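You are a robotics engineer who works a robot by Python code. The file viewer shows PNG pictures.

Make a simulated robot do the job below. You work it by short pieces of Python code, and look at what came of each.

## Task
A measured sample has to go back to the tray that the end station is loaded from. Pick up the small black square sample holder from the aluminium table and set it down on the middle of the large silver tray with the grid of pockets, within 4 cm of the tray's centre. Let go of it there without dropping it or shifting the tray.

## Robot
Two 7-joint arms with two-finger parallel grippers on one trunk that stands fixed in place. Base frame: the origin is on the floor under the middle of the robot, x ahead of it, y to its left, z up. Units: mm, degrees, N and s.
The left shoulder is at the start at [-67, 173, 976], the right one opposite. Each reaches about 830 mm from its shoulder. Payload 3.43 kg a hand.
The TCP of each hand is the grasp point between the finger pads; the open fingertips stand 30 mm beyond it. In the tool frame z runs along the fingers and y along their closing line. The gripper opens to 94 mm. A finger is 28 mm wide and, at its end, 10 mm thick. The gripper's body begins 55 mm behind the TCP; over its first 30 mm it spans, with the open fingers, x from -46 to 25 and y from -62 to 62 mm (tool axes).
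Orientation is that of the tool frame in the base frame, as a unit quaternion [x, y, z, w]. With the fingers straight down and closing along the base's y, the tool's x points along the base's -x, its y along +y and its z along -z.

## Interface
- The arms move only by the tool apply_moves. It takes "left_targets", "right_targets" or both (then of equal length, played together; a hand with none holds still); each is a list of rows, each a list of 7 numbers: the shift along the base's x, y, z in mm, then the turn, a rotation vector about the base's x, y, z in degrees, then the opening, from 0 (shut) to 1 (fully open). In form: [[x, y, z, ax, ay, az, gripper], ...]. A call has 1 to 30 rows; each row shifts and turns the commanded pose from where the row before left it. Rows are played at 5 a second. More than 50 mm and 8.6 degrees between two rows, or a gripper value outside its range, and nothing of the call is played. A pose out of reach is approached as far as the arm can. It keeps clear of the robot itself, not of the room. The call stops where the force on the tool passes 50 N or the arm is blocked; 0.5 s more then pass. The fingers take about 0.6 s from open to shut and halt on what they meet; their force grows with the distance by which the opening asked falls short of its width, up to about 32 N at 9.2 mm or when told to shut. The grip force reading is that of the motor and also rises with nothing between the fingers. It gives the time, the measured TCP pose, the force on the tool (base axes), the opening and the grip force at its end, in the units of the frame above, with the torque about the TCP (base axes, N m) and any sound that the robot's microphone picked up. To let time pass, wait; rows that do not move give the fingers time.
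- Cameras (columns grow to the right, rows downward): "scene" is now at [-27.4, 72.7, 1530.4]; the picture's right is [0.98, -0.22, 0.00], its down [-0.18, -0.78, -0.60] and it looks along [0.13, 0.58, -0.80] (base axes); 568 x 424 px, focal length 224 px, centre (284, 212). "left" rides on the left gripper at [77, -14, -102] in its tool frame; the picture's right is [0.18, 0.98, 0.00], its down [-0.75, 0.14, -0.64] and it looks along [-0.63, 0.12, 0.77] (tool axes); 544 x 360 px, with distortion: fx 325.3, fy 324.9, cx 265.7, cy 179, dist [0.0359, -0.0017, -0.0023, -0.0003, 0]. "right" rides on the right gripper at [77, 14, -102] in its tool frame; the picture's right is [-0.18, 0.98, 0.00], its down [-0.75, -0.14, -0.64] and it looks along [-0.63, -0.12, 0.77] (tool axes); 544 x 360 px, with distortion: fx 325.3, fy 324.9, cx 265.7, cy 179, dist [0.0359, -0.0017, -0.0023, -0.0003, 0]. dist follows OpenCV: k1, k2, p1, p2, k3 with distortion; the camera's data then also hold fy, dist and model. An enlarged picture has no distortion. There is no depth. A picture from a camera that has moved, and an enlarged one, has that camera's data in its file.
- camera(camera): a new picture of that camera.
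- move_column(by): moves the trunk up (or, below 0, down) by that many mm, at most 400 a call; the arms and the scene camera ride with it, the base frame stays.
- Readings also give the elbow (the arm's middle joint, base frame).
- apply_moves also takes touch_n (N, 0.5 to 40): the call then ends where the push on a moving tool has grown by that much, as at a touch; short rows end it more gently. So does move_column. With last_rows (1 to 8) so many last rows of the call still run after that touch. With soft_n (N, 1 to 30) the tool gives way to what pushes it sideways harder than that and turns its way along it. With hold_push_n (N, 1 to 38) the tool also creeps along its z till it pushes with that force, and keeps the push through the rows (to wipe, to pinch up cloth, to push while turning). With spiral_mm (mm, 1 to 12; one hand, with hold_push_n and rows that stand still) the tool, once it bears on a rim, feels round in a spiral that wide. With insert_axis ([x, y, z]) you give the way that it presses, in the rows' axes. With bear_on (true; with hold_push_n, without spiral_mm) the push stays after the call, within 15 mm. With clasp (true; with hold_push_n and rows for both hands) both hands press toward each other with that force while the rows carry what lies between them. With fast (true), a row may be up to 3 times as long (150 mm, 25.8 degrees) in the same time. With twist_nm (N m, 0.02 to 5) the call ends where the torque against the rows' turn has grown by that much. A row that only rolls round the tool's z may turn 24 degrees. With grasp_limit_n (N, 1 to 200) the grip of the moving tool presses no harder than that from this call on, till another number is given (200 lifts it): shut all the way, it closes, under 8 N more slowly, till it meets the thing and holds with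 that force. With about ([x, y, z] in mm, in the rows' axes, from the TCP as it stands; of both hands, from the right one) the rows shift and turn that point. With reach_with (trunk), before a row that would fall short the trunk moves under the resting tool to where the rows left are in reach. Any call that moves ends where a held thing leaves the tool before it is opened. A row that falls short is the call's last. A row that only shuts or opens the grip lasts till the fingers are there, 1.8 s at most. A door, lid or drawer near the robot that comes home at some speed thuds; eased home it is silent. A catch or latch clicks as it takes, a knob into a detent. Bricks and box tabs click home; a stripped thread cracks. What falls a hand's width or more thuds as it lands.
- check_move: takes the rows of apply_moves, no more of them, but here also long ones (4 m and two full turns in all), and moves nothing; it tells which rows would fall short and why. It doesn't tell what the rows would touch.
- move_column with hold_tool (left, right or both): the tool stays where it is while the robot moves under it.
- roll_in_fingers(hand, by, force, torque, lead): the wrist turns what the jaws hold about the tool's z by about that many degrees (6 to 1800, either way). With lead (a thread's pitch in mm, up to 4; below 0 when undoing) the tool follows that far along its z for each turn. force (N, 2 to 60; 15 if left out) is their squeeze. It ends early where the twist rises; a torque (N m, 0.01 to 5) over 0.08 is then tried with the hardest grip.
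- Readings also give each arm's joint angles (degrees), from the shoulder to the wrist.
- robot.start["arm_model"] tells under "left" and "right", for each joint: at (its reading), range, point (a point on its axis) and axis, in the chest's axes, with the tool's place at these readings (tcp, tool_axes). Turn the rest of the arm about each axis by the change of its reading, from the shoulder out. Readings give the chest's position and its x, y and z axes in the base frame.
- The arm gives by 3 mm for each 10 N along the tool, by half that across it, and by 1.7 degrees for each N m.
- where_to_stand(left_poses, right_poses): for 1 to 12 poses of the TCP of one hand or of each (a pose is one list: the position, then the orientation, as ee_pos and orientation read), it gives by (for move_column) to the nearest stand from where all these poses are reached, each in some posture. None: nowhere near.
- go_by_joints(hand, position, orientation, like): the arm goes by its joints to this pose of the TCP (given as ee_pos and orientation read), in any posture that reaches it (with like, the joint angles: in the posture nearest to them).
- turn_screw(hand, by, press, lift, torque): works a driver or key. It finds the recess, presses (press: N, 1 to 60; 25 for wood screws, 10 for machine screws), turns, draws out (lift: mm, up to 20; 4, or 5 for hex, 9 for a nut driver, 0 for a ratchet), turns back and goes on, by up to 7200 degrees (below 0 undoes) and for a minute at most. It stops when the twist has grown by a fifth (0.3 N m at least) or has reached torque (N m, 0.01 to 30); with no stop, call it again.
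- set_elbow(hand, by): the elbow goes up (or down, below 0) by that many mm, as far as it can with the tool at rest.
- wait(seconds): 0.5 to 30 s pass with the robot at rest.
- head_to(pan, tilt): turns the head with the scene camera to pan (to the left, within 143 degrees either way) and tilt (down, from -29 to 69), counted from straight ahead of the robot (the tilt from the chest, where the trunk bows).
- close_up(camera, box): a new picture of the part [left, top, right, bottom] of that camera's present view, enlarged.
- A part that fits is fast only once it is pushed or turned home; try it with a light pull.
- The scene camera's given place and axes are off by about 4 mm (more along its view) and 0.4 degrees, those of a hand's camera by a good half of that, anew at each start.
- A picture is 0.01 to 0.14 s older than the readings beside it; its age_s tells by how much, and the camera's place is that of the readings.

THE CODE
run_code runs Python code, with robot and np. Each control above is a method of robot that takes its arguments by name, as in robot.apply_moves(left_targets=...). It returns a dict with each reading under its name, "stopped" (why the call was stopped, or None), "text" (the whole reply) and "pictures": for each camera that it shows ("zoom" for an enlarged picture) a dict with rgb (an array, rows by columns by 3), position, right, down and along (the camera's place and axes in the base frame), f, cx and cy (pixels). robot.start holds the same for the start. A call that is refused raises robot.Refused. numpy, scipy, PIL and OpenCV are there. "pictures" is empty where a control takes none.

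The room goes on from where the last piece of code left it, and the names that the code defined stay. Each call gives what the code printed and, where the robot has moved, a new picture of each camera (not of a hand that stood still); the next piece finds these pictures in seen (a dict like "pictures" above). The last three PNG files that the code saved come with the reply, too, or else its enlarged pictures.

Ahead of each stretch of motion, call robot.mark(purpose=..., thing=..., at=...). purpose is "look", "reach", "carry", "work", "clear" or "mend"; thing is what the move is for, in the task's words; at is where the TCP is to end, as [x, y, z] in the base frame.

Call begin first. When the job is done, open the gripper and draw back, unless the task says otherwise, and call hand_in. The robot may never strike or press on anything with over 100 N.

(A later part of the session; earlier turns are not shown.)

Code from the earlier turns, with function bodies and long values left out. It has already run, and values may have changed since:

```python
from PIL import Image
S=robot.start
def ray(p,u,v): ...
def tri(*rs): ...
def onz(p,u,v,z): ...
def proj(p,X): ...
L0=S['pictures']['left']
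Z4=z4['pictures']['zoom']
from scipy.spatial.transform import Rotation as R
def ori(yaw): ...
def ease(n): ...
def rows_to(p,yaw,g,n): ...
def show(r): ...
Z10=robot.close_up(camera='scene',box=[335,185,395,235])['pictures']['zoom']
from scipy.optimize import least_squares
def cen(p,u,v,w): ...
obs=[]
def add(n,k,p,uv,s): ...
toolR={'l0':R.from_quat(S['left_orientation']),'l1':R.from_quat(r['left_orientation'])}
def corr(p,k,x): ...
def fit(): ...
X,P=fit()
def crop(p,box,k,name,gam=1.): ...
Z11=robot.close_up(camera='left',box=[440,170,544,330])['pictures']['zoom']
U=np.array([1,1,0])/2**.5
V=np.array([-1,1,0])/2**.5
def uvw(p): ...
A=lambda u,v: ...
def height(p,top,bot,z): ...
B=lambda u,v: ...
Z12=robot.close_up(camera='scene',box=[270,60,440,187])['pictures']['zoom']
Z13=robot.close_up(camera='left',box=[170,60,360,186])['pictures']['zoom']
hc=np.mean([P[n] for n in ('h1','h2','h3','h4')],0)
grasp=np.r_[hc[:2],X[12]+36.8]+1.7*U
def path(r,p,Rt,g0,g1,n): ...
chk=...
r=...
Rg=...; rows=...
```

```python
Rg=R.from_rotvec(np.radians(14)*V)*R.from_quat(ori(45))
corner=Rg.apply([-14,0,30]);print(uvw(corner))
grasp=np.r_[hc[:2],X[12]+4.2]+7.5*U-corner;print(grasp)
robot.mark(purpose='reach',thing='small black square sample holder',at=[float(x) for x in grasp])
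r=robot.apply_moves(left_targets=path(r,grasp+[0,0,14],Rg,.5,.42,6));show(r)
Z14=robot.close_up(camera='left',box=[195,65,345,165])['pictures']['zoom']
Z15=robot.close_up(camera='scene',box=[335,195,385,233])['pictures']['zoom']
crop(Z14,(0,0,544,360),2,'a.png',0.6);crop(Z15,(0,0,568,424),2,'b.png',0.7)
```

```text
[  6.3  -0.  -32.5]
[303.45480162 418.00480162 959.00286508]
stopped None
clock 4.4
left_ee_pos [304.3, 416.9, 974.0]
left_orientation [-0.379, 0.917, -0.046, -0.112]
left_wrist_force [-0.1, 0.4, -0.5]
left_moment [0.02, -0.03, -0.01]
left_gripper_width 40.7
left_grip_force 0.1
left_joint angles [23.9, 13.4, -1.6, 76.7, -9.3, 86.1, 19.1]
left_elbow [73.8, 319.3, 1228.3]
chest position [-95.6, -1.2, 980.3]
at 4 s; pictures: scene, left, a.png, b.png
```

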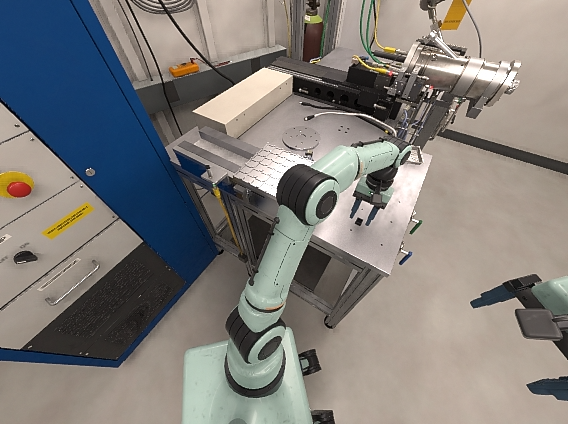

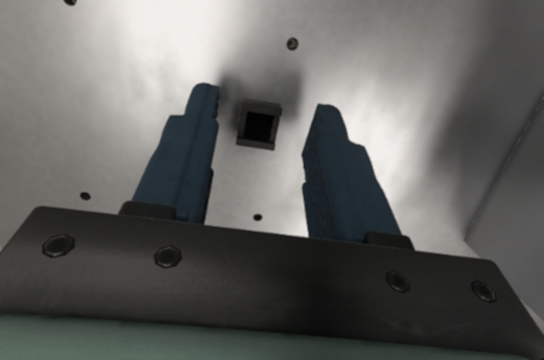

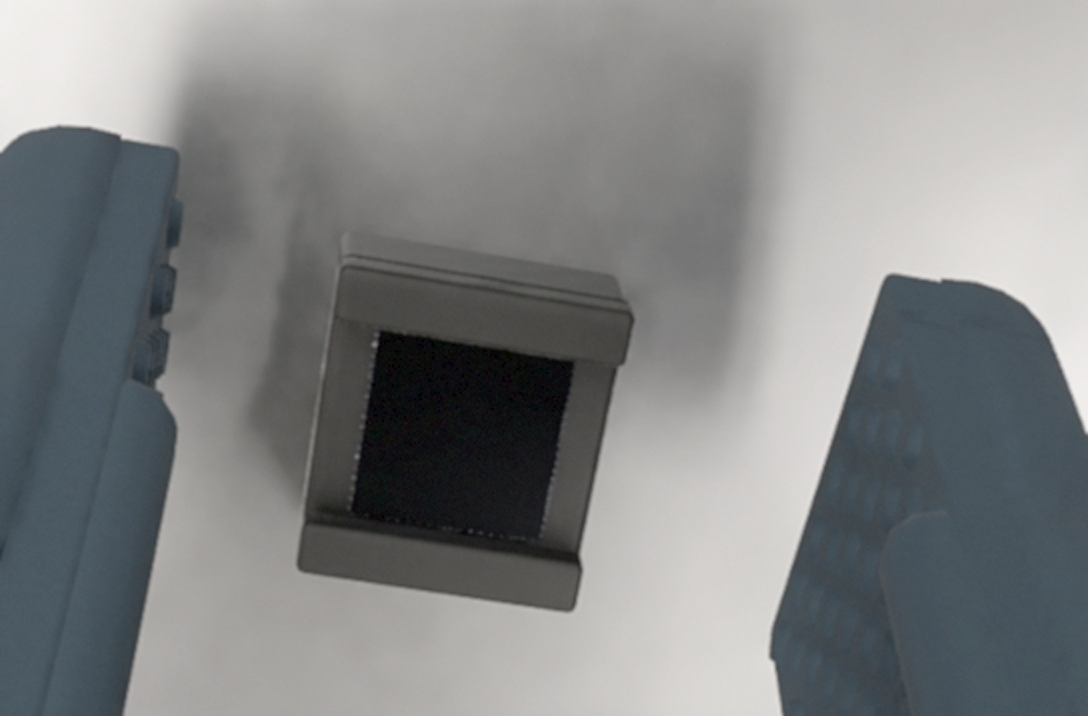

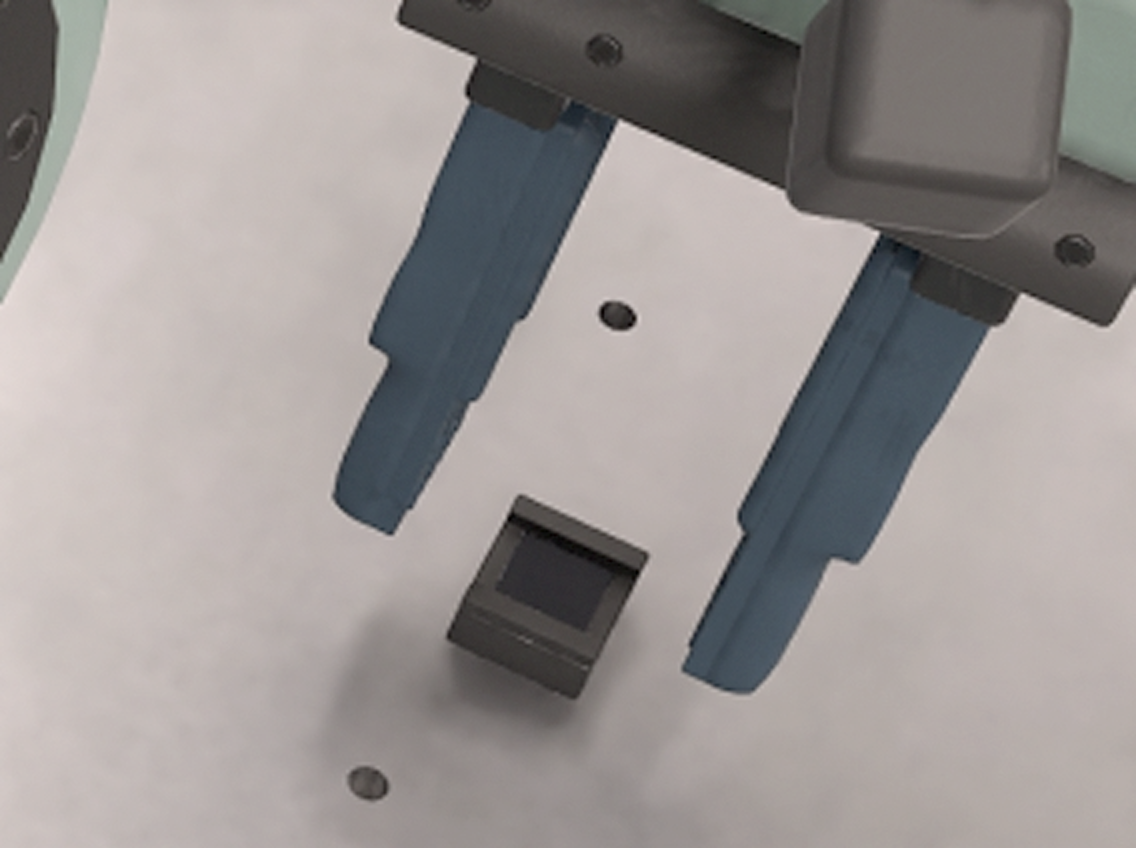

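```python
L2=seen['left'];r2=r
toolR['l2']=R.from_quat(r['left_orientation'])
toolP={'l0':np.array(S['left_ee_pos']),'l1':np.array([296.0,414.2,1014.0]),'l2':np.array(r['left_ee_pos'])}
wid={'l0':94.,'l1':48.2,'l2':40.7}
H=lambda u,v:((u+.5)/2-.5,(v+.5)/2-.5)
for n,uv in dict(A=(292,44),B=(257.5,217),D=(85,196)).items(): add(n,'l2',L2,cen(L2,*uv,10),.4)
for n,uv in dict(h1=(574,612),h2=(296,570),h3=(635,313),h4=(341,265)).items(): add(n,'l2',Z14,H(*uv),1.5)
for n,uv in dict(h1=(520,494),h2=(650,555),h3=(470,586),h4=(597,648)).items(): add(n,'s',Z15,H(*uv),2 if n in('h1','h2') else 4)
fing=[('l0','l0',L0,-1,(153,75),1.),('l0','l0',L0,1,(377,113.5),1.),('l1','l1',Z13,-1,H(234,139),1),('l1','l1',Z13,1,H(887,253),1),
('l2','l2',Z14,-1,H(180,150),1),('l2','l2',Z14,1,H(884,272),1),('l1','s',Z10,1,H(364,449),1),('l1','s',Z10,-1,H(632,571),1),('l2','s',Z15,1,H(392,535),1),('l2','s',Z15,-1,H(681,670),1)]
def fit():
    names=sorted({o[0] for o in obs});nb=15+6*len(toolR)
    def pt(x,n):
        i=names.index(n);z=x[13] if n[0]=='h' else x[14] if n[0]=='t' else x[12]
        return np.r_[x[nb+2*i:nb+2*i+2],z]
    x0=np.zeros(nb+2*len(names)+3);x0[12:15]=[922,932,1043];x0[-3:]=[13,1,30]
    for i,n in enumerate(names):
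        o=[o for o in obs if o[0]==n][0];x0[nb+2*i:nb+2*i+2]=onz(o[2],*o[3],pt(x0,n)[2])[:2]
    def res(x):
        e=[x[0:3]/3.5,x[3:6]/.3,x[6:9]/1.8,x[9:12]/.18,(x[-3:]-[13.3,.7,29.8])/[1,1,.5]]
        for i in range(len(toolR)): e+=[x[15+6*i:18+6*i]/.6,x[18+6*i:21+6*i]/.1]
        for n,k,p,uv,s in obs: e.append((proj(corr(p,k,x),pt(x,n))-uv)/s)
        for t,k,p,sg,uv,s in fing:
            i=list(toolR).index(t)
            Q=toolP[t]+x[15+6*i:18+6*i]+toolR[t].apply([x[-3],sg*(wid[t]/2+x[-2]),x[-1]])
            e.append((proj(corr(p,k,x),Q)-uv)/s)
        return np.concatenate(e)
    f=least_squares(res,x0);C=np.linalg.inv(f.jac.T@f.jac)
    print('cost',f.cost,'cam',f.x[:12].round(2),'z',f.x[12:15].round(1),np.sqrt(np.diag(C))[12:15].round(1),f.x[15:nb].round(2),'finger',f.x[-3:].round(2))
    return f.x,{n:pt(f.x,n).round(1) for n in names}
X,P=fit();print({n:uvw(p) for n,p in P.items()})
hc=np.mean([P[n] for n in ('h1','h2','h3','h4')],0);print('holder',hc,uvw(hc),'tcp',uvw(toolP['l2']),'corner',uvw(toolP['l2']+toolR['l2'].apply([-14,0,30])))
Z16=robot.close_up(camera='scene',box=[228,135,322,205])['pictures']['zoom'];crop(Z16,(0,0,568,424),2,'a.png')
```

```text
cost 35.50943468685592 cam [-0.14 -0.03  1.7  -0.19 -0.   -0.31 -2.06 -0.24  2.46 -0.25 -0.1  -0.1 ] z [ 919.2  929.9 1039.8] [1.1 1.  2.9] [ 0.34  0.35  0.21  0.04 -0.04  0.02  0.3  -0.53  0.3  -0.03  0.36  0.11
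 -0.63  0.18 -0.56  0.04 -0.34 -0.05] finger [13.94  0.9  29.69]
{'A': array([469. ,  89.4, 919.2]), 'B': array([569.1,  89.4, 919.2]), 'C': array([469. , -10.3, 919.2]), 'D': array([569.1, -10.7, 919.2]), 'E': array([668.7, -10.7, 919.2]), 'F': array([713.6, 222.7, 919.2]), 'G': array([780.5, 225. , 919.2]), 'H': array([843.6, 226.8, 919.2]), 'h1': array([520.3,  89.8, 929.9]), 'h2': array([520.4,  69.5, 929.9]), 'h3': array([498.2,  89.7, 929.9]), 'h4': array([498.2,  69.6, 929.9]), 't1': array([ 567.5,  222.6, 1039.8]), 't2': array([ 567.6,  252.4, 1039.8]), 't3': array([ 537.5,  222.7, 1039.8]), 't4': array([ 537.1,  252.6, 1039.8])}
holder [303.775 416.425 929.9  ] [509.3  79.7 929.9] tcp [510.   79.6 974. ] corner [516.3  79.6 941.5]
at 4 s; pictures: a.png
```

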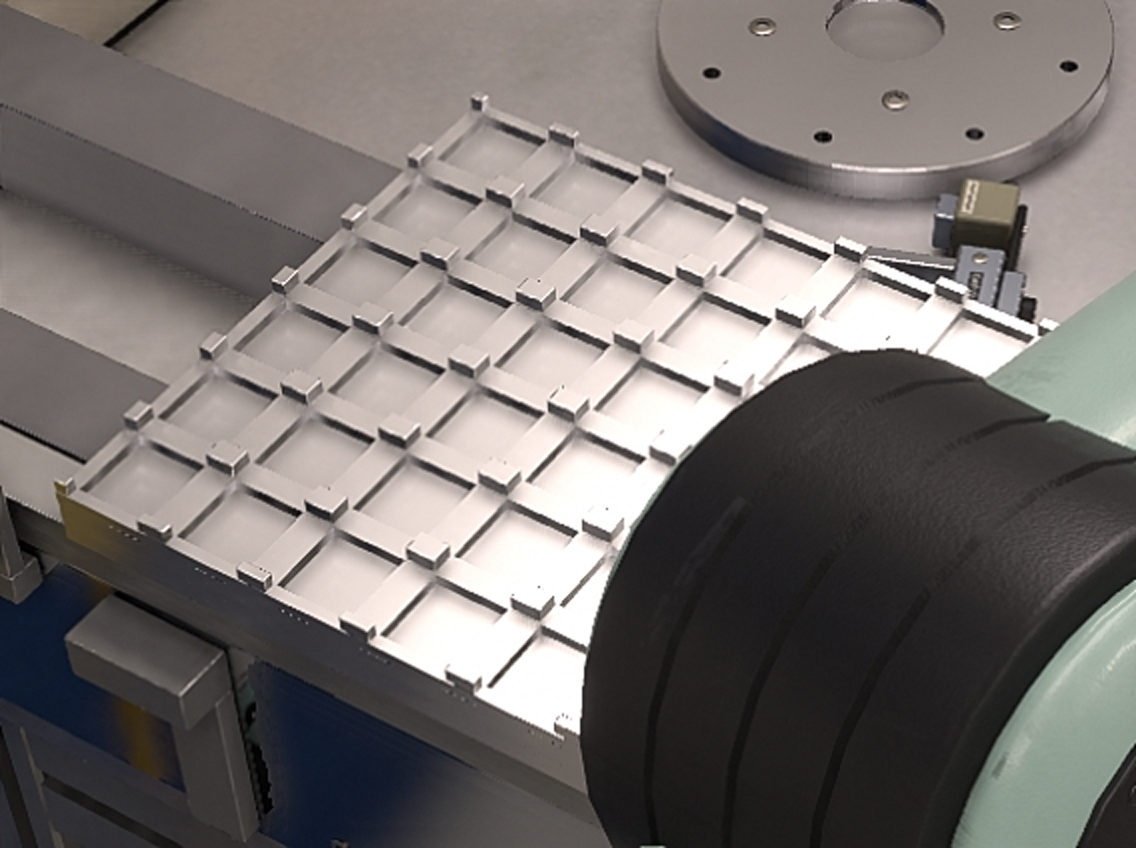

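```python
grasp=510.3*U+79.7*V+[0,0,956.7];print(grasp)
robot.mark(purpose='reach',thing='small black square sample holder',at=[float(x) for x in grasp])
rows=path(r,grasp,None,.42,.33,4)+[[0,0,0,0,0,0,.3],[0,0,0,0,0,0,0],[0,0,0,0,0,0,0]]
r=robot.apply_moves(left_targets=rows,grasp_limit_n=12);show(r)
Z17=robot.close_up(camera='left',box=[195,85,345,185])['pictures']['zoom']
Z18=robot.close_up(camera='scene',box=[335,195,385,233])['pictures']['zoom']
crop(Z17,(0,0,544,360),2,'a.png',0.6);crop(Z18,(0,0,568,424),2,'b.png',0.7)
```

```text
[304.48017998 417.1930009  956.7       ]
stopped None
clock 8.0
left_ee_pos [304.6, 418.1, 957.1]
left_orientation [-0.379, 0.917, -0.046, -0.113]
left_wrist_force [-0.4, 0.2, -0.6]
left_moment [0.05, 0.0, 0.02]
left_gripper_width 20.4
left_grip_force 9.4
left_joint angles [24.2, 14.3, -1.8, 78.4, -9.2, 83.5, 19.0]
left_elbow [79.6, 324.3, 1225.8]
chest position [-95.6, -1.2, 980.3]
at 8 s; pictures: scene, left, a.png, b.png
```

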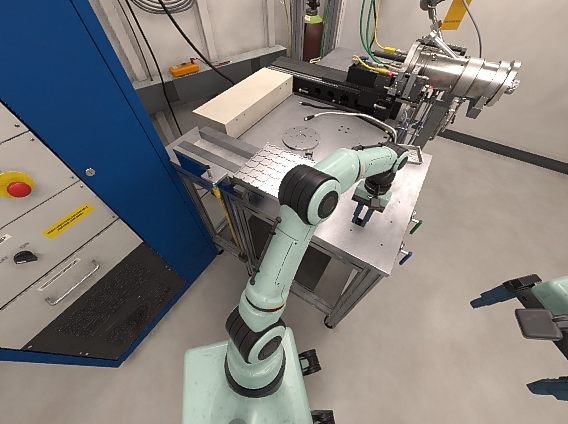

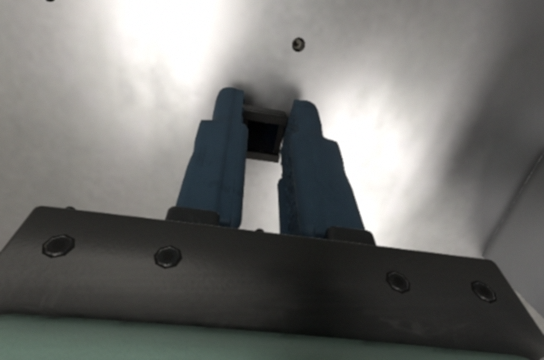

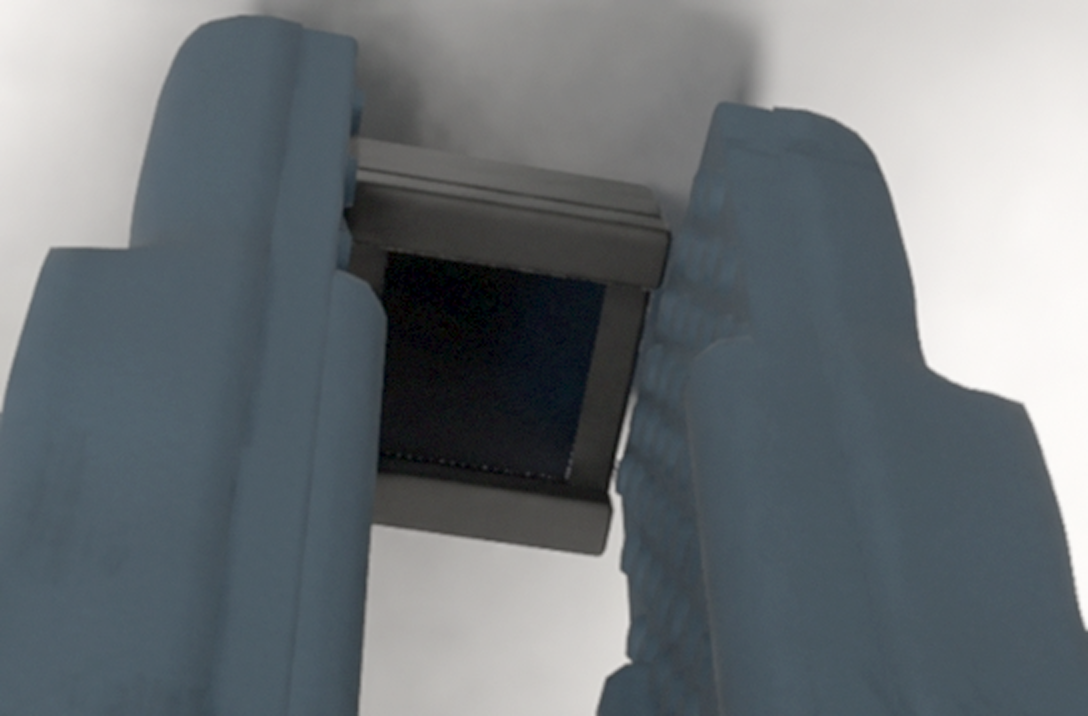

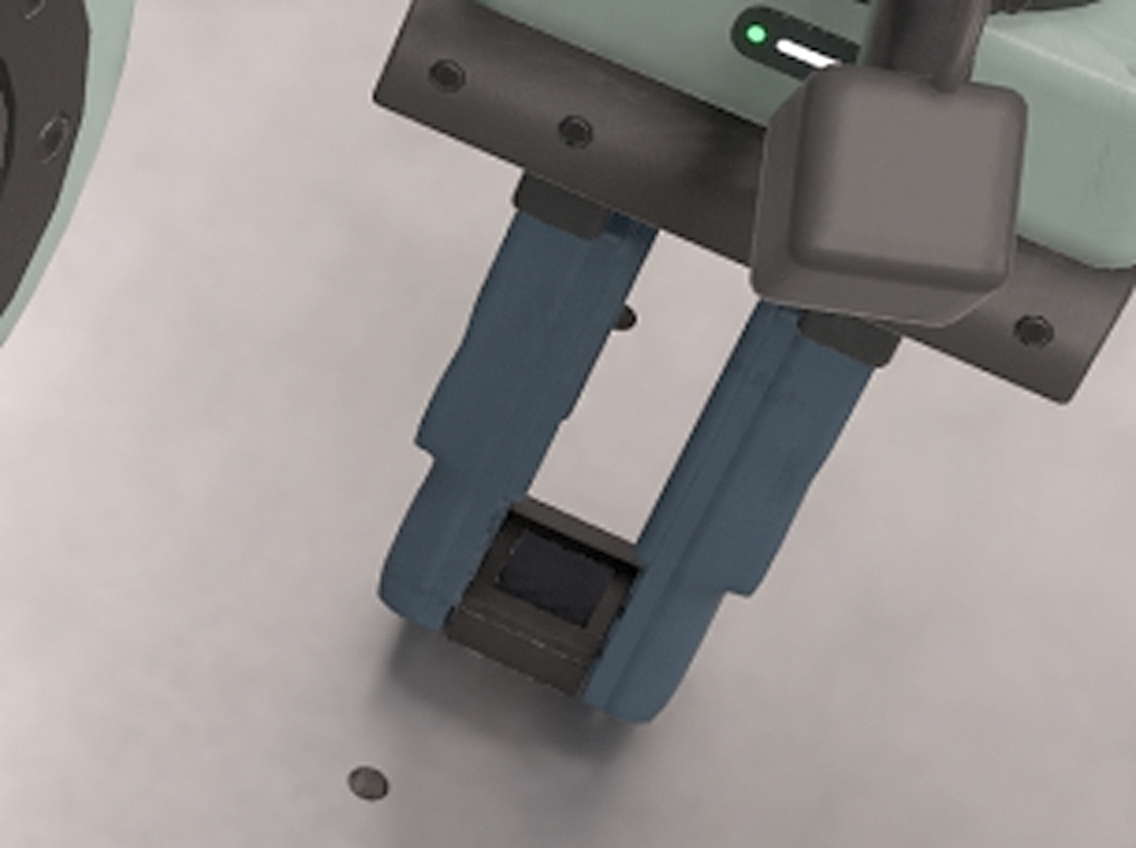

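```python
r3=r;L3=seen['left']
C16=corr(Z16,'s',X);C4=corr(Z4,'s',X)
cs=[onz(C4,377,100,X[14]),onz(C4,224,311,X[14]),onz(C16,*H(479,98),X[14]),onz(C16,*H(66,484),X[14])]
tc=np.mean(cs,0);print([uvw(c) for c in cs],'centre',tc,uvw(tc))
for uv in [(568,400),(666,443),(733,376),(603,518),(499,472),(633,333)]: print(uvw(onz(C16,*H(*uv),X[14])))
pocket=tc-15.8*U-15.7*V
off=np.array(r['left_ee_pos'])-np.r_[hc[:2],919.7];off=off-(off@V)*V;print('off',uvw(off))
above=pocket+off+[0,0,14];print(above)
p0=np.array(r['left_ee_pos'])
ctrl=np.array([p0,p0+[0,0,120],p0+15*V-15*U+[0,0,205],above-60*V+[0,0,40],above])
from scipy.special import comb
t=np.linspace(0,1,400);curve=sum(comb(4,i)*((1-t)**(4-i)*t**i)[:,None]*ctrl[i] for i in range(5))
sl=np.r_[0,np.cumsum(np.linalg.norm(np.diff(curve,axis=0),axis=1))]
pts=np.array([np.interp(ease(20)*sl[-1],sl,curve[:,i]) for i in range(3)]).T
for p in pts: print(uvw(p))
rows=[[float(x) for x in (*d,0,0,0,0)] for d in np.diff(pts,axis=0)]
print(robot.check_move(left_targets=rows)['text'])
```

```text
[array([ 567.5,  222.8, 1039.8]), array([ 378.8,  223.2, 1039.8]), array([ 567. ,  473.8, 1039.8]), array([ 378.2,  473.1, 1039.8])] centre [  88.125  580.6   1039.8  ] [ 472.9  348.2 1039.8]
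[ 473.3  380.8 1039.8]
[ 473.3  350.1 1039.8]
[ 504.5  348.7 1039.8]
[ 441.5  349.2 1039.8]
[ 441.2  381.  1039.8]
[ 504.7  380.4 1039.8]
off [ 1.8  0.  37.4]
[  89.30428932  559.57613639 1091.2       ]
[511.   80.3 957.1]
[511.   80.3 959.9]
[511.   80.3 967.8]
[510.8  80.5 980.2]
[510.3  81.3 996.6]
[ 509.4   83.1 1016.4]
[ 507.7   87.  1038.7]
[ 504.8   94.5 1062.4]
[ 500.5  107.6 1085.2]
[ 494.9  127.2 1104. ]
[ 488.6  151.8 1116.7]
[ 482.3  178.7 1123.2]
[ 476.6  205.9 1125. ]
[ 471.5  232.1 1123.5]
[ 467.3  256.5 1119.7]
[ 463.9  278.3 1114.4]
[ 461.5  297.1 1108.3]
[ 459.9  312.3 1102.2]
[ 459.1  323.4 1096.7]
[ 458.8  330.2 1092.7]
[ 458.8  332.5 1091.2]
every row is in reach
at 8 s; pictures: scene
```

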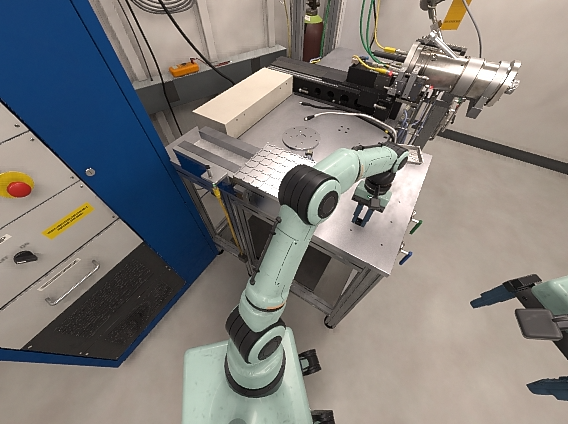

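```python
robot.mark(purpose='carry',thing='small black square sample holder',at=[float(x) for x in above-[0,0,21]])
r=robot.apply_moves(left_targets=rows);show(r);print(r['text'][-300:])
Z19=robot.close_up(camera='left',box=[195,85,345,185])['pictures']['zoom']
Z20=robot.close_up(camera='left',box=[110,10,430,222])['pictures']['zoom']
crop(Z19,(0,0,544,360),2,'a.png',0.6);crop(Z20,(0,0,544,360),2,'b.png',1.3)
```

```text
stopped None
clock 12.5
left_ee_pos [89.5, 558.9, 1090.7]
left_orientation [-0.379, 0.917, -0.045, -0.112]
left_wrist_force [-0.4, 0.8, 0.2]
left_moment [-0.01, 0.01, -0.03]
left_gripper_width 20.4
left_grip_force 9.8
left_joint angles [43.9, 2.1, -20.9, 66.3, -4.5, 102.6, -21.7]
left_elbow [4.5, 320.8, 1255.0]
chest position [-95.6, -1.2, 980.3]
.2, 112.5, 43.4]
right_elbow: [95.4, -130.7, 1252.7]
left joints allow a turn about the tool's z of: [150.0, -190.0]
trunk travel left (down, up): [-254.0, 81.0]
chest position: [-95.6, -1.2, 980.3]
chest axes: [[0.987, 0.0, -0.161], [0.0, 1.0, 0.0], [0.161, 0.0, 0.987]]
head pan, tilt: [77.4, 53.4]
at 13 s; pictures: scene, left, a.png, b.png
```

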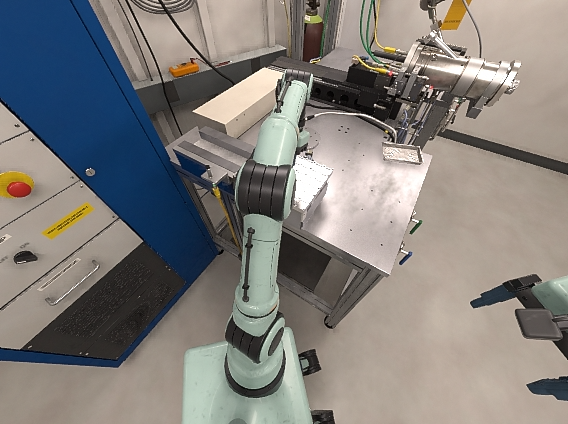

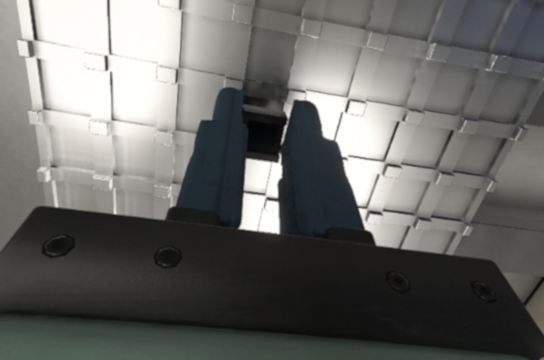

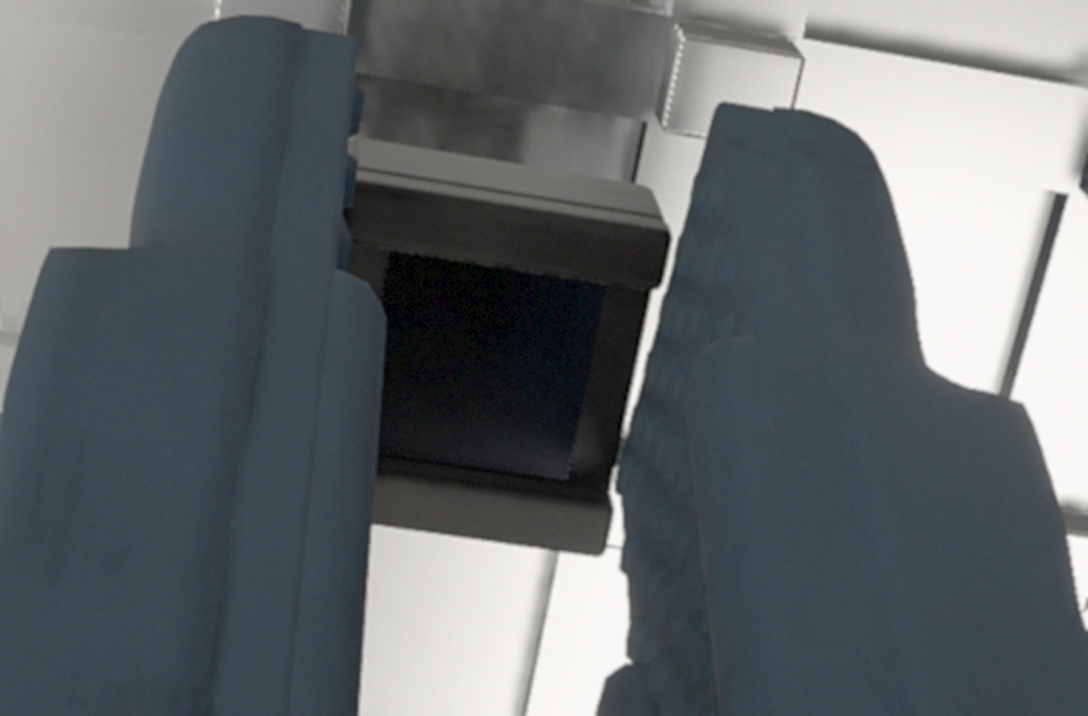

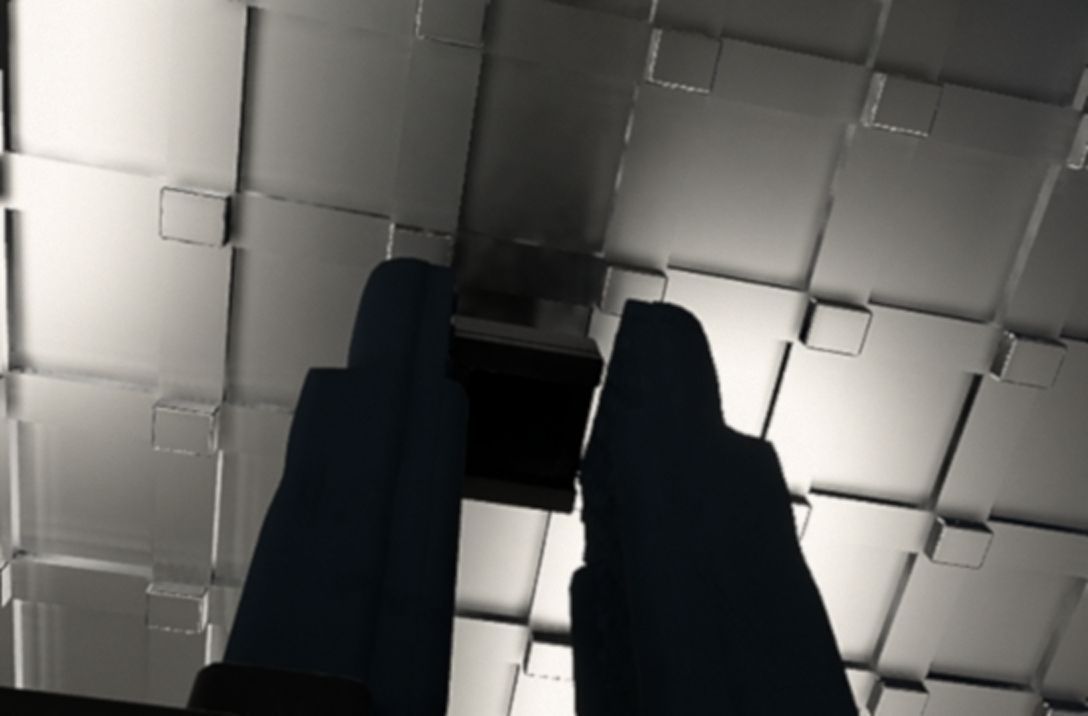

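```python
r4=r;L4=seen['left']
def corrh(p,rr):
    Rt=R.from_quat(rr['left_orientation']);q=dict(p);dR=R.from_rotvec(Rt.apply(np.radians(X[9:12])))
    q['position']=p['position']+Rt.apply(X[6:9])
    for a in ('right','down','along'): q[a]=dR.apply(p[a])
    return q
posts={(2,2):[(163,186),(226,194),(222,247),(160,238)],(3,2):[(156,406),(212,415),(209,456),(152,447)],(4,2):[(150,592),(203,599),(200,633),(147,626)],
(1,4):[(661,29),(722,37),(712,93),(652,85)],(1,5):[(884,74),(944,84),(930,137),(872,128)],(2,5):[(817,304),(872,313),(860,355),(806,347)],
(2,6):[(1015,338),(1068,347),(1053,388),(1000,380)],(3,6):[(943,526),(993,534),(981,568),(932,560)]}
C20=corrh(Z20,r);C19=corrh(Z19,r)
sp={(5,7):(505,187),(5,6):(597,226),(5,5):(695,265),(5,4):(796,306),(1,7):(227,452),(1,6):(326,499),(1,5):(428,546),(1,4):(532,597),(3,7):(373,314),(3,6):(469,356),(3,5):(568,400),(2,4):(603,518)}
def grid(d):
    ij=np.array(list(d));pp=np.array(list(d.values()))[:,:2]
    M=np.c_[np.ones(len(ij)),ij-[2.5,3.5]];s=np.linalg.lstsq(M,pp,rcond=None)[0];return s.round(2).tolist(),np.abs(M@s-pp).max().round(2)
for z in (1037,1040,1043):
    print(z,'hand',grid({k:np.mean([uvw(onz(C20,*H(*q),z)) for q in v],0) for k,v in posts.items()}),'scene',grid({k:uvw(onz(C16,*H(*q),z)) for k,q in sp.items()}))
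ztop=930+r['left_ee_pos'][2]-r3['left_ee_pos'][2]
for q in [(672,229),(603,557),(372,524),(356,184),(387,252),(606,286),(570,480)]: print(q,uvw(onz(C19,*H(*q),ztop)),uvw(onz(corrh(Z17,r3),*H(*q),930)))
print('sample on table',[uvw(onz(corr(Z14,'l2',X),*H(*q),930)) for q in [(377,332),(573,361),(542,540),(635,313),(574,612),(296,570)]])
print('pocket rim',[uvw(onz(C19,*H(*q),1036.5)) for q in [(646,121),(362,74),(557,553),(530,710)]])
print(uvw(np.array(r['left_ee_pos'])))
```

```text
1037 hand ([[459.11, 333.06], [32.9, -0.11], [0.05, 32.92]], np.float64(0.19)) scene ([[459.72, 334.56], [32.14, -0.1], [0.06, 32.12]], np.float64(0.44))
1040 hand ([[458.24, 332.8], [32.31, -0.13], [0.06, 32.33]], np.float64(0.2)) scene ([[457.15, 332.95], [31.93, -0.11], [0.05, 31.94]], np.float64(0.48))
1043 hand ([[457.38, 332.55], [31.75, -0.13], [0.06, 31.74]], np.float64(0.17)) scene ([[454.51, 331.34], [31.75, -0.1], [0.07, 31.75]], np.float64(0.42))
(672, 229) [ 446.5  342.7 1063.6] [498.9  90.  930. ]
(603, 557) [ 469.1  342.8 1063.6] [521.4  90.1 930. ]
(372, 524) [ 469.2  327.3 1063.6] [521.6  74.5 930. ]
(356, 184) [ 446.9  322.9 1063.6] [499.4  70.1 930. ]
(387, 252) [ 450.9  325.4 1063.6] [503.2  72.6 930. ]
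(606, 286) [ 450.8  339.3 1063.6] [503.1  86.6 930. ]
(570, 480) [ 464.1  339.6 1063.6] [516.4  86.9 930. ]
sample on table [array([502.3,  72.6, 930. ]), array([502.1,  86.2, 930. ]), array([515.3,  86.5, 930. ]), array([498.1,  89.8, 930. ]), array([520.3,  89.8, 930. ]), array([520.3,  69.6, 930. ])]
pocket rim [array([ 445.9,  343.8, 1036.5]), array([ 446. ,  322.9, 1036.5]), array([ 480.6,  343.7, 1036.5]), array([ 494.7,  344.1, 1036.5])]
[ 458.5  331.9 1090.7]
at 13 s; pictures: none, as the robot has not moved
```

```python
place=np.array(r['left_ee_pos'])-.45*U-.25*V+[0,0,-17.1];print(place)
robot.mark(purpose='carry',thing='small black square sample holder',at=[float(x) for x in place])
r=robot.apply_moves(left_targets=path(r,place+[0,0,6],None,0,0,4),touch_n=3);show(r)
Z21=robot.close_up(camera='left',box=[195,85,345,185])['pictures']['zoom']
Z22=robot.close_up(camera='left',box=[110,10,430,222])['pictures']['zoom']
crop(Z21,(0,0,544,360),2,'a.png',0.6);crop(Z22,(0,0,544,360),2,'b.png',1.1)
```

```text
[  89.35857864  558.40502525 1073.6       ]
stopped None
clock 13.7
left_ee_pos [89.5, 558.0, 1081.5]
left_orientation [-0.38, 0.917, -0.044, -0.112]
left_wrist_force [0.4, 0.0, -1.0]
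left_moment [-0.03, 0.02, -0.01]
left_gripper_width 20.4
left_grip_force 9.8
left_joint angles [43.6, 1.7, -20.7, 68.8, -4.7, 100.5, -21.2]
left_elbow [3.1, 320.2, 1258.1]
chest position [-95.6, -1.2, 980.3]
at 14 s; pictures: scene, left, a.png, b.png
```

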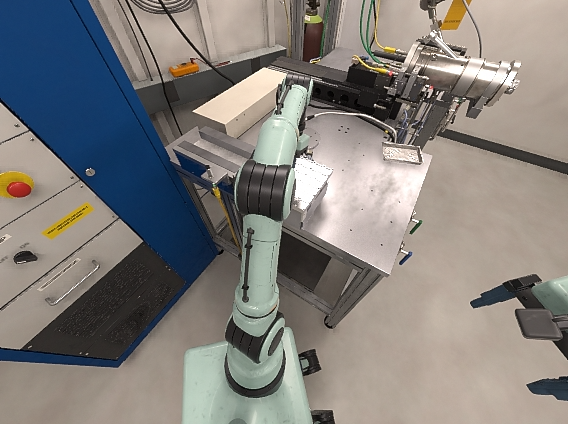

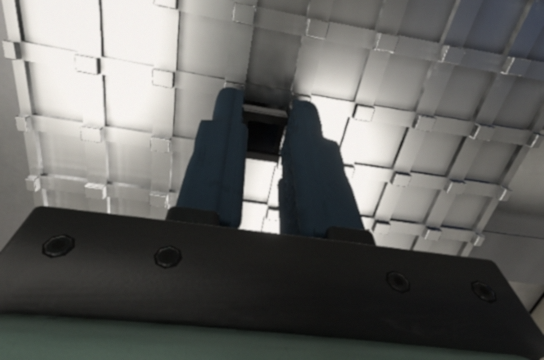

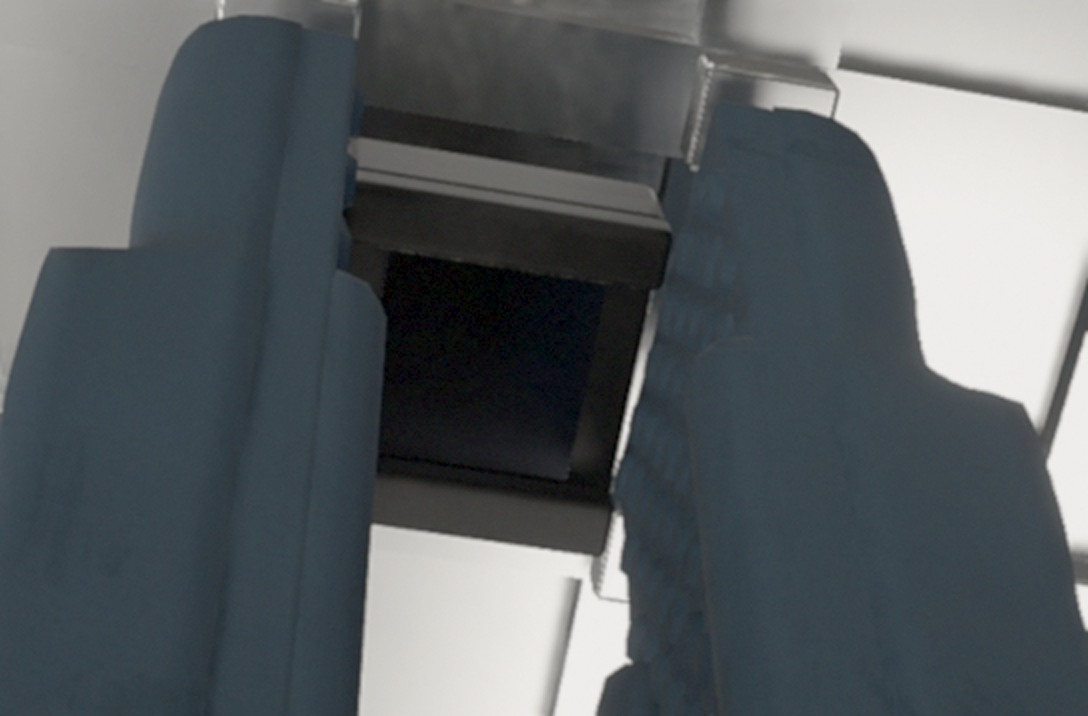

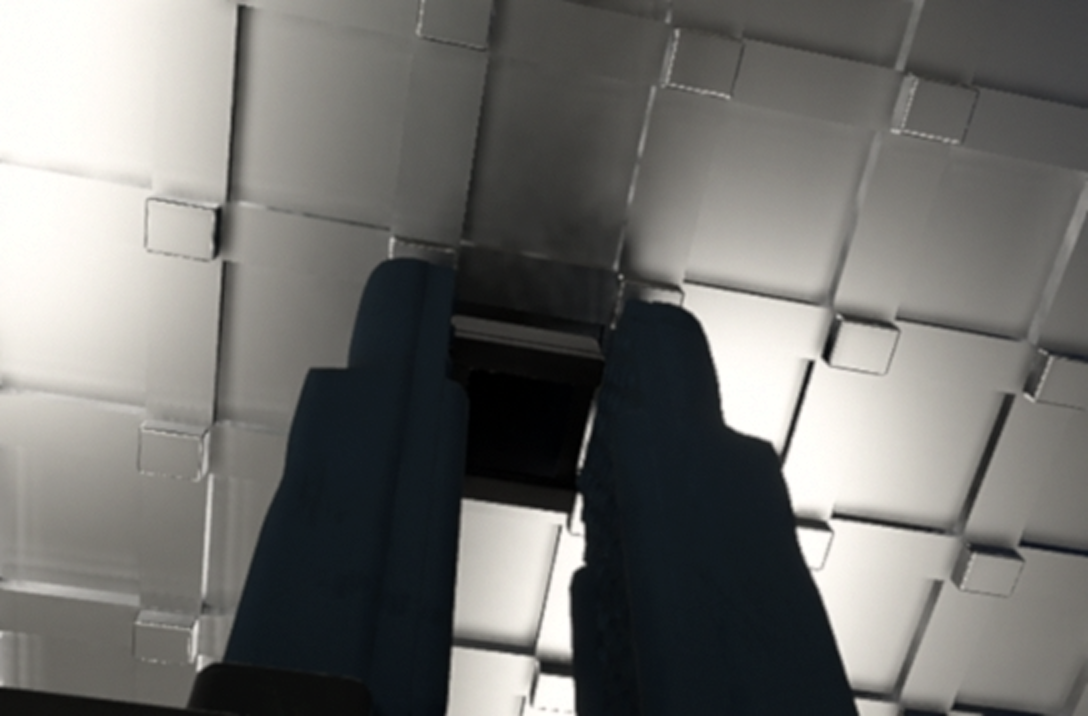

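```python
r5=r
posts={(2,2):[(149,197),(216,206),(213,261),(145,251)],(3,2):[(142,430),(201,438),(197,480),(138,471)],(4,2):[(137,623),(193,630),(189,664),(133,657)],
(1,4):[(680,29),(744,38),(731,98),(669,89)],(1,5):[(916,76),(979,86),(964,143),(901,133)],(2,5):[(841,320),(899,329),(886,375),(830,366)],
(3,6):[(971,553),(1024,561),(1010,596),(958,588)]}
C22=corrh(Z22,r);C21=corrh(Z21,r)
for z in (1042,1043,1044):
    print(z,'hand',grid({k:np.mean([uvw(onz(C22,*H(*q),z)) for q in v],0) for k,v in posts.items()}))
ztop=930+r['left_ee_pos'][2]-r3['left_ee_pos'][2]
for q in [(672,229),(603,557),(372,524),(356,184)]: print(q,uvw(onz(C21,*H(*q),ztop)))
for q in [(652,187),(358,137)]: print('bottom',uvw(onz(C21,*H(*q),ztop-10)))
print('pocket rim',[uvw(onz(C21,*H(*q),1039.5)) for q in [(673,158),(364,106),(581,578),(553,710)]])
print(uvw(np.array(r['left_ee_pos'])))
```

```text
1042 hand ([[457.04, 330.26], [31.97, -0.15], [0.03, 31.91]], np.float64(0.17))
1043 hand ([[456.73, 330.18], [31.76, -0.15], [0.0, 31.7]], np.float64(0.18))
1044 hand ([[456.43, 330.08], [31.56, -0.15], [0.01, 31.49]], np.float64(0.15))
(672, 229) [ 445.7  339.6 1054.4]
(603, 557) [ 468.2  339.8 1054.4]
(372, 524) [ 468.2  324.3 1054.4]
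(356, 184) [ 446.1  320.  1054.4]
bottom [ 445.7  339.5 1044.4]
bottom [ 445.6  319.9 1044.4]
pocket rim [array([ 444.8,  341.2, 1039.5]), array([ 444.7,  320.1, 1039.5]), array([ 476.2,  341. , 1039.5]), array([ 487.2,  341. , 1039.5])]
[ 457.9  331.3 1081.5]
at 14 s; pictures: none, as the robot has not moved
```

```python
d=-.25*U+.35*V
rows=[[float(d[0]),float(d[1]),-2,0,0,0,0]]+[[0,0,-s,0,0,0,0] for s in (1.6,1.3,1,1,.8,.8,.8,.8,.8)]
robot.mark(purpose='carry',thing='small black square sample holder',at=[float(x) for x in place])
r=robot.apply_moves(left_targets=rows,touch_n=2);show(r)
Z23=robot.close_up(camera='left',box=[195,85,345,185])['pictures']['zoom']
Z24=robot.close_up(camera='left',box=[110,10,430,222])['pictures']['zoom']
crop(Z23,(0,0,544,360),2,'a.png',0.6);crop(Z24,(0,0,544,360),2,'b.png',1.1)
```

```text
stopped stopped in row 7 (left hand): the force on the tool changed by as much as was asked; the commanded pose now lies on the row's line, as far along as the tool got
clock 15.5
left_ee_pos [88.3, 558.2, 1074.6]
left_orientation [-0.379, 0.917, -0.044, -0.112]
left_wrist_force [0.2, 0.0, 0.1]
left_moment [0.0, 0.03, 0.01]
left_gripper_width 20.4
left_grip_force 9.7
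left_joint angles [43.6, 1.6, -20.8, 70.2, -4.7, 99.2, -21.2]
left_elbow [3.3, 321.5, 1256.4]
chest position [-95.6, -1.2, 980.3]
at 15 s; pictures: scene, left, a.png, b.png
```

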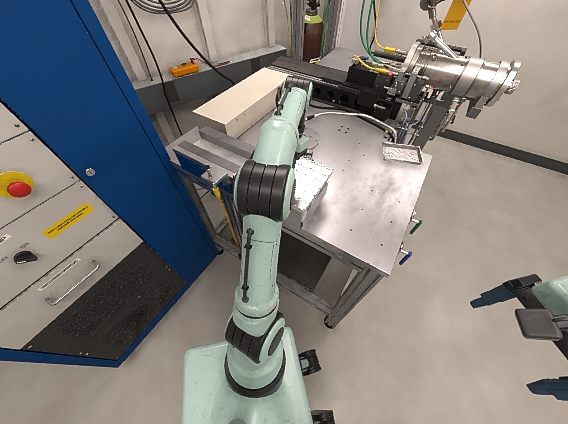

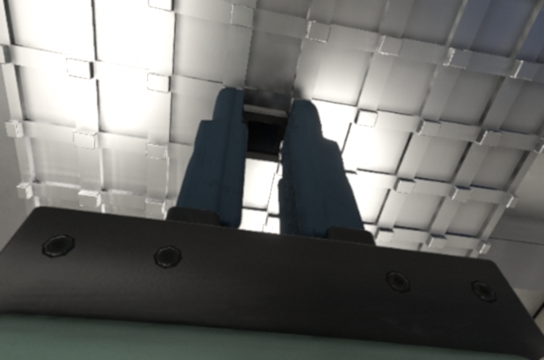

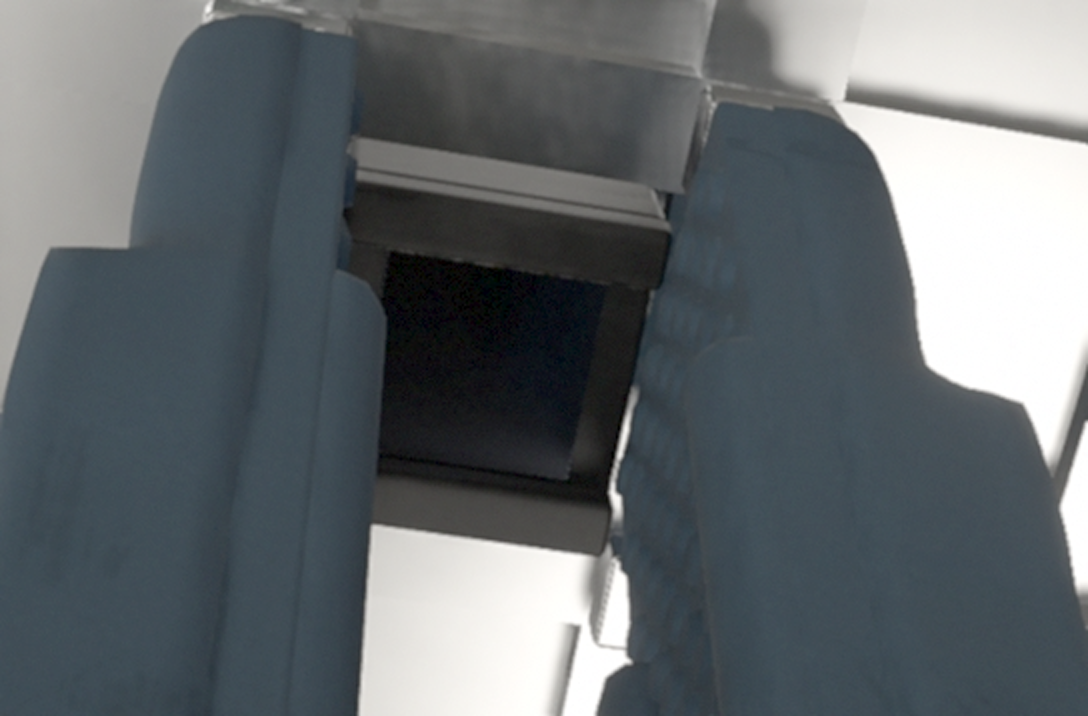

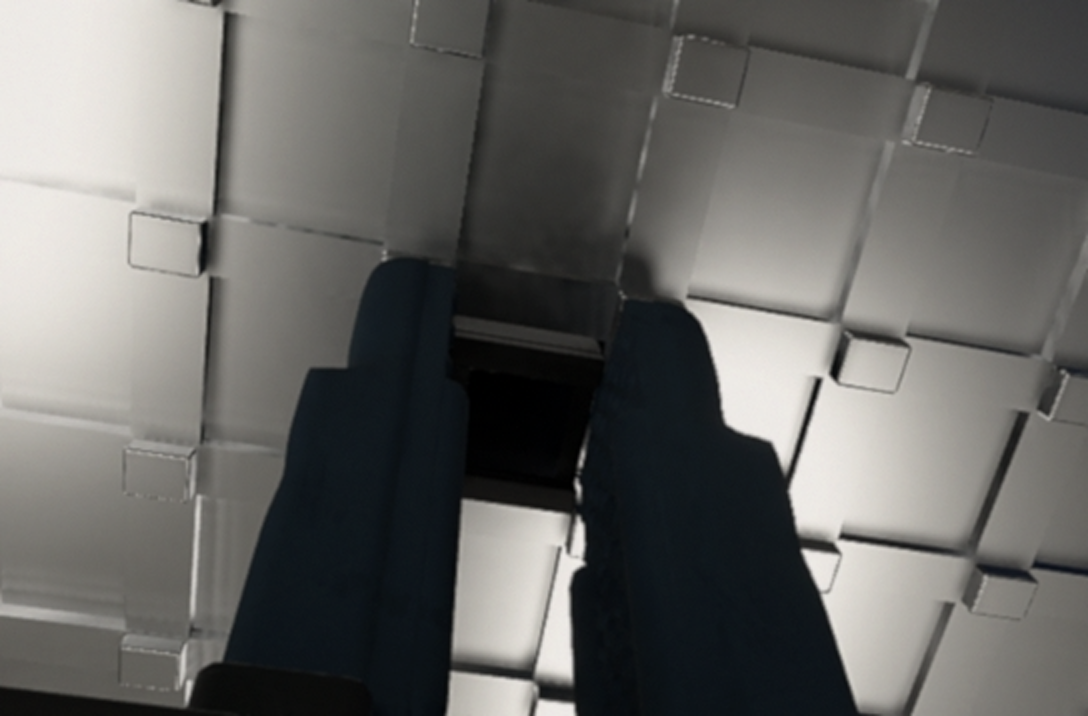

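```python
r6=r
posts={(2,2):[(131,210),(203,219),(199,277),(128,267)],(3,2):[(126,452),(189,461),(186,502),(123,494)],(4,2):[(122,649),(180,656),(176,691),(119,684)],
(1,4):[(681,36),(749,46),(737,108),(671,97)],(1,5):[(928,87),(993,98),(977,156),(913,146)],(2,5):[(850,336),(911,346),(897,393),(838,384)],
(3,6):[(982,576),(1037,584),(1024,619),(970,611)]}
C24=corrh(Z24,r);C23=corrh(Z23,r)
for z in (1042,1043,1044):
    print(z,'hand',grid({k:np.mean([uvw(onz(C24,*H(*q),z)) for q in v],0) for k,v in posts.items()}))
ztop=930+r['left_ee_pos'][2]-r3['left_ee_pos'][2]
for q in [(672,229),(603,557),(372,524),(356,184)]: print(q,uvw(onz(C23,*H(*q),ztop)))
for q in [(652,187),(358,137)]: print('bottom',uvw(onz(C23,*H(*q),ztop-10)))
print('post h',height(C24,H(850,336),H(843,329),1043),height(C24,H(982,576),H(974,563),1043),height(C24,H(970,611),H(962,599),1043))
print('pocket d',height(C24,H(843,541),H(838,533),1040))
for z in (1039,1040):print('pocket rim',[uvw(onz(C23,*H(*q),z)) for q in [(676,193),(360,136),(581,625),(565,710)]])
print(uvw(np.array(r['left_ee_pos'])))
Z25=robot.close_up(camera='left',box=[225,80,315,140])['pictures']['zoom'];crop(Z25,(0,0,544,360),2,'a.png',0.6)
q=robot.close_up(camera='left',box=[340,140,440,206]);Z26=q['pictures']['zoom'];crop(Z26,(0,0,544,360),2,'b.png',1);print(q.keys())
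```

```text
1042 hand ([[457.3, 331.57], [31.98, -0.1], [-0.0, 31.88]], np.float64(0.26))
1043 hand ([[456.97, 331.46], [31.76, -0.1], [-0.02, 31.67]], np.float64(0.24))
1044 hand ([[456.62, 331.37], [31.53, -0.1], [-0.02, 31.46]], np.float64(0.23))
(672, 229) [ 445.2  341.5 1047.5]
(603, 557) [ 467.7  341.5 1047.5]
(372, 524) [ 467.7  326.1 1047.5]
(356, 184) [ 445.6  321.7 1047.5]
bottom [ 445.1  341.3 1037.5]
bottom [ 445.1  321.7 1037.5]
post h (array([3.35]), array([-0.2,  0.3])) (array([3.72]), array([-1.1,  1. ])) (array([3.51]), array([-0.8,  0.6]))
pocket d (array([2.86]), array([-0.3,  0.2]))
pocket rim [array([ 444.9,  342.7, 1039. ]), array([ 444.7,  321.8, 1039. ]), array([ 476.6,  342.5, 1039. ]), array([ 483.5,  342.7, 1039. ])]
pocket rim [array([ 444.7,  342.6, 1040. ]), array([ 444.5,  321.7, 1040. ]), array([ 476.2,  342.4, 1040. ]), array([ 483. ,  342.5, 1040. ])]
[ 457.1  332.3 1074.6]
dict_keys(['stopped', 'text', '5.43 times; it has an f, cx and cy of its own', 'pictures'])
at 15 s; pictures: a.png, b.png
```

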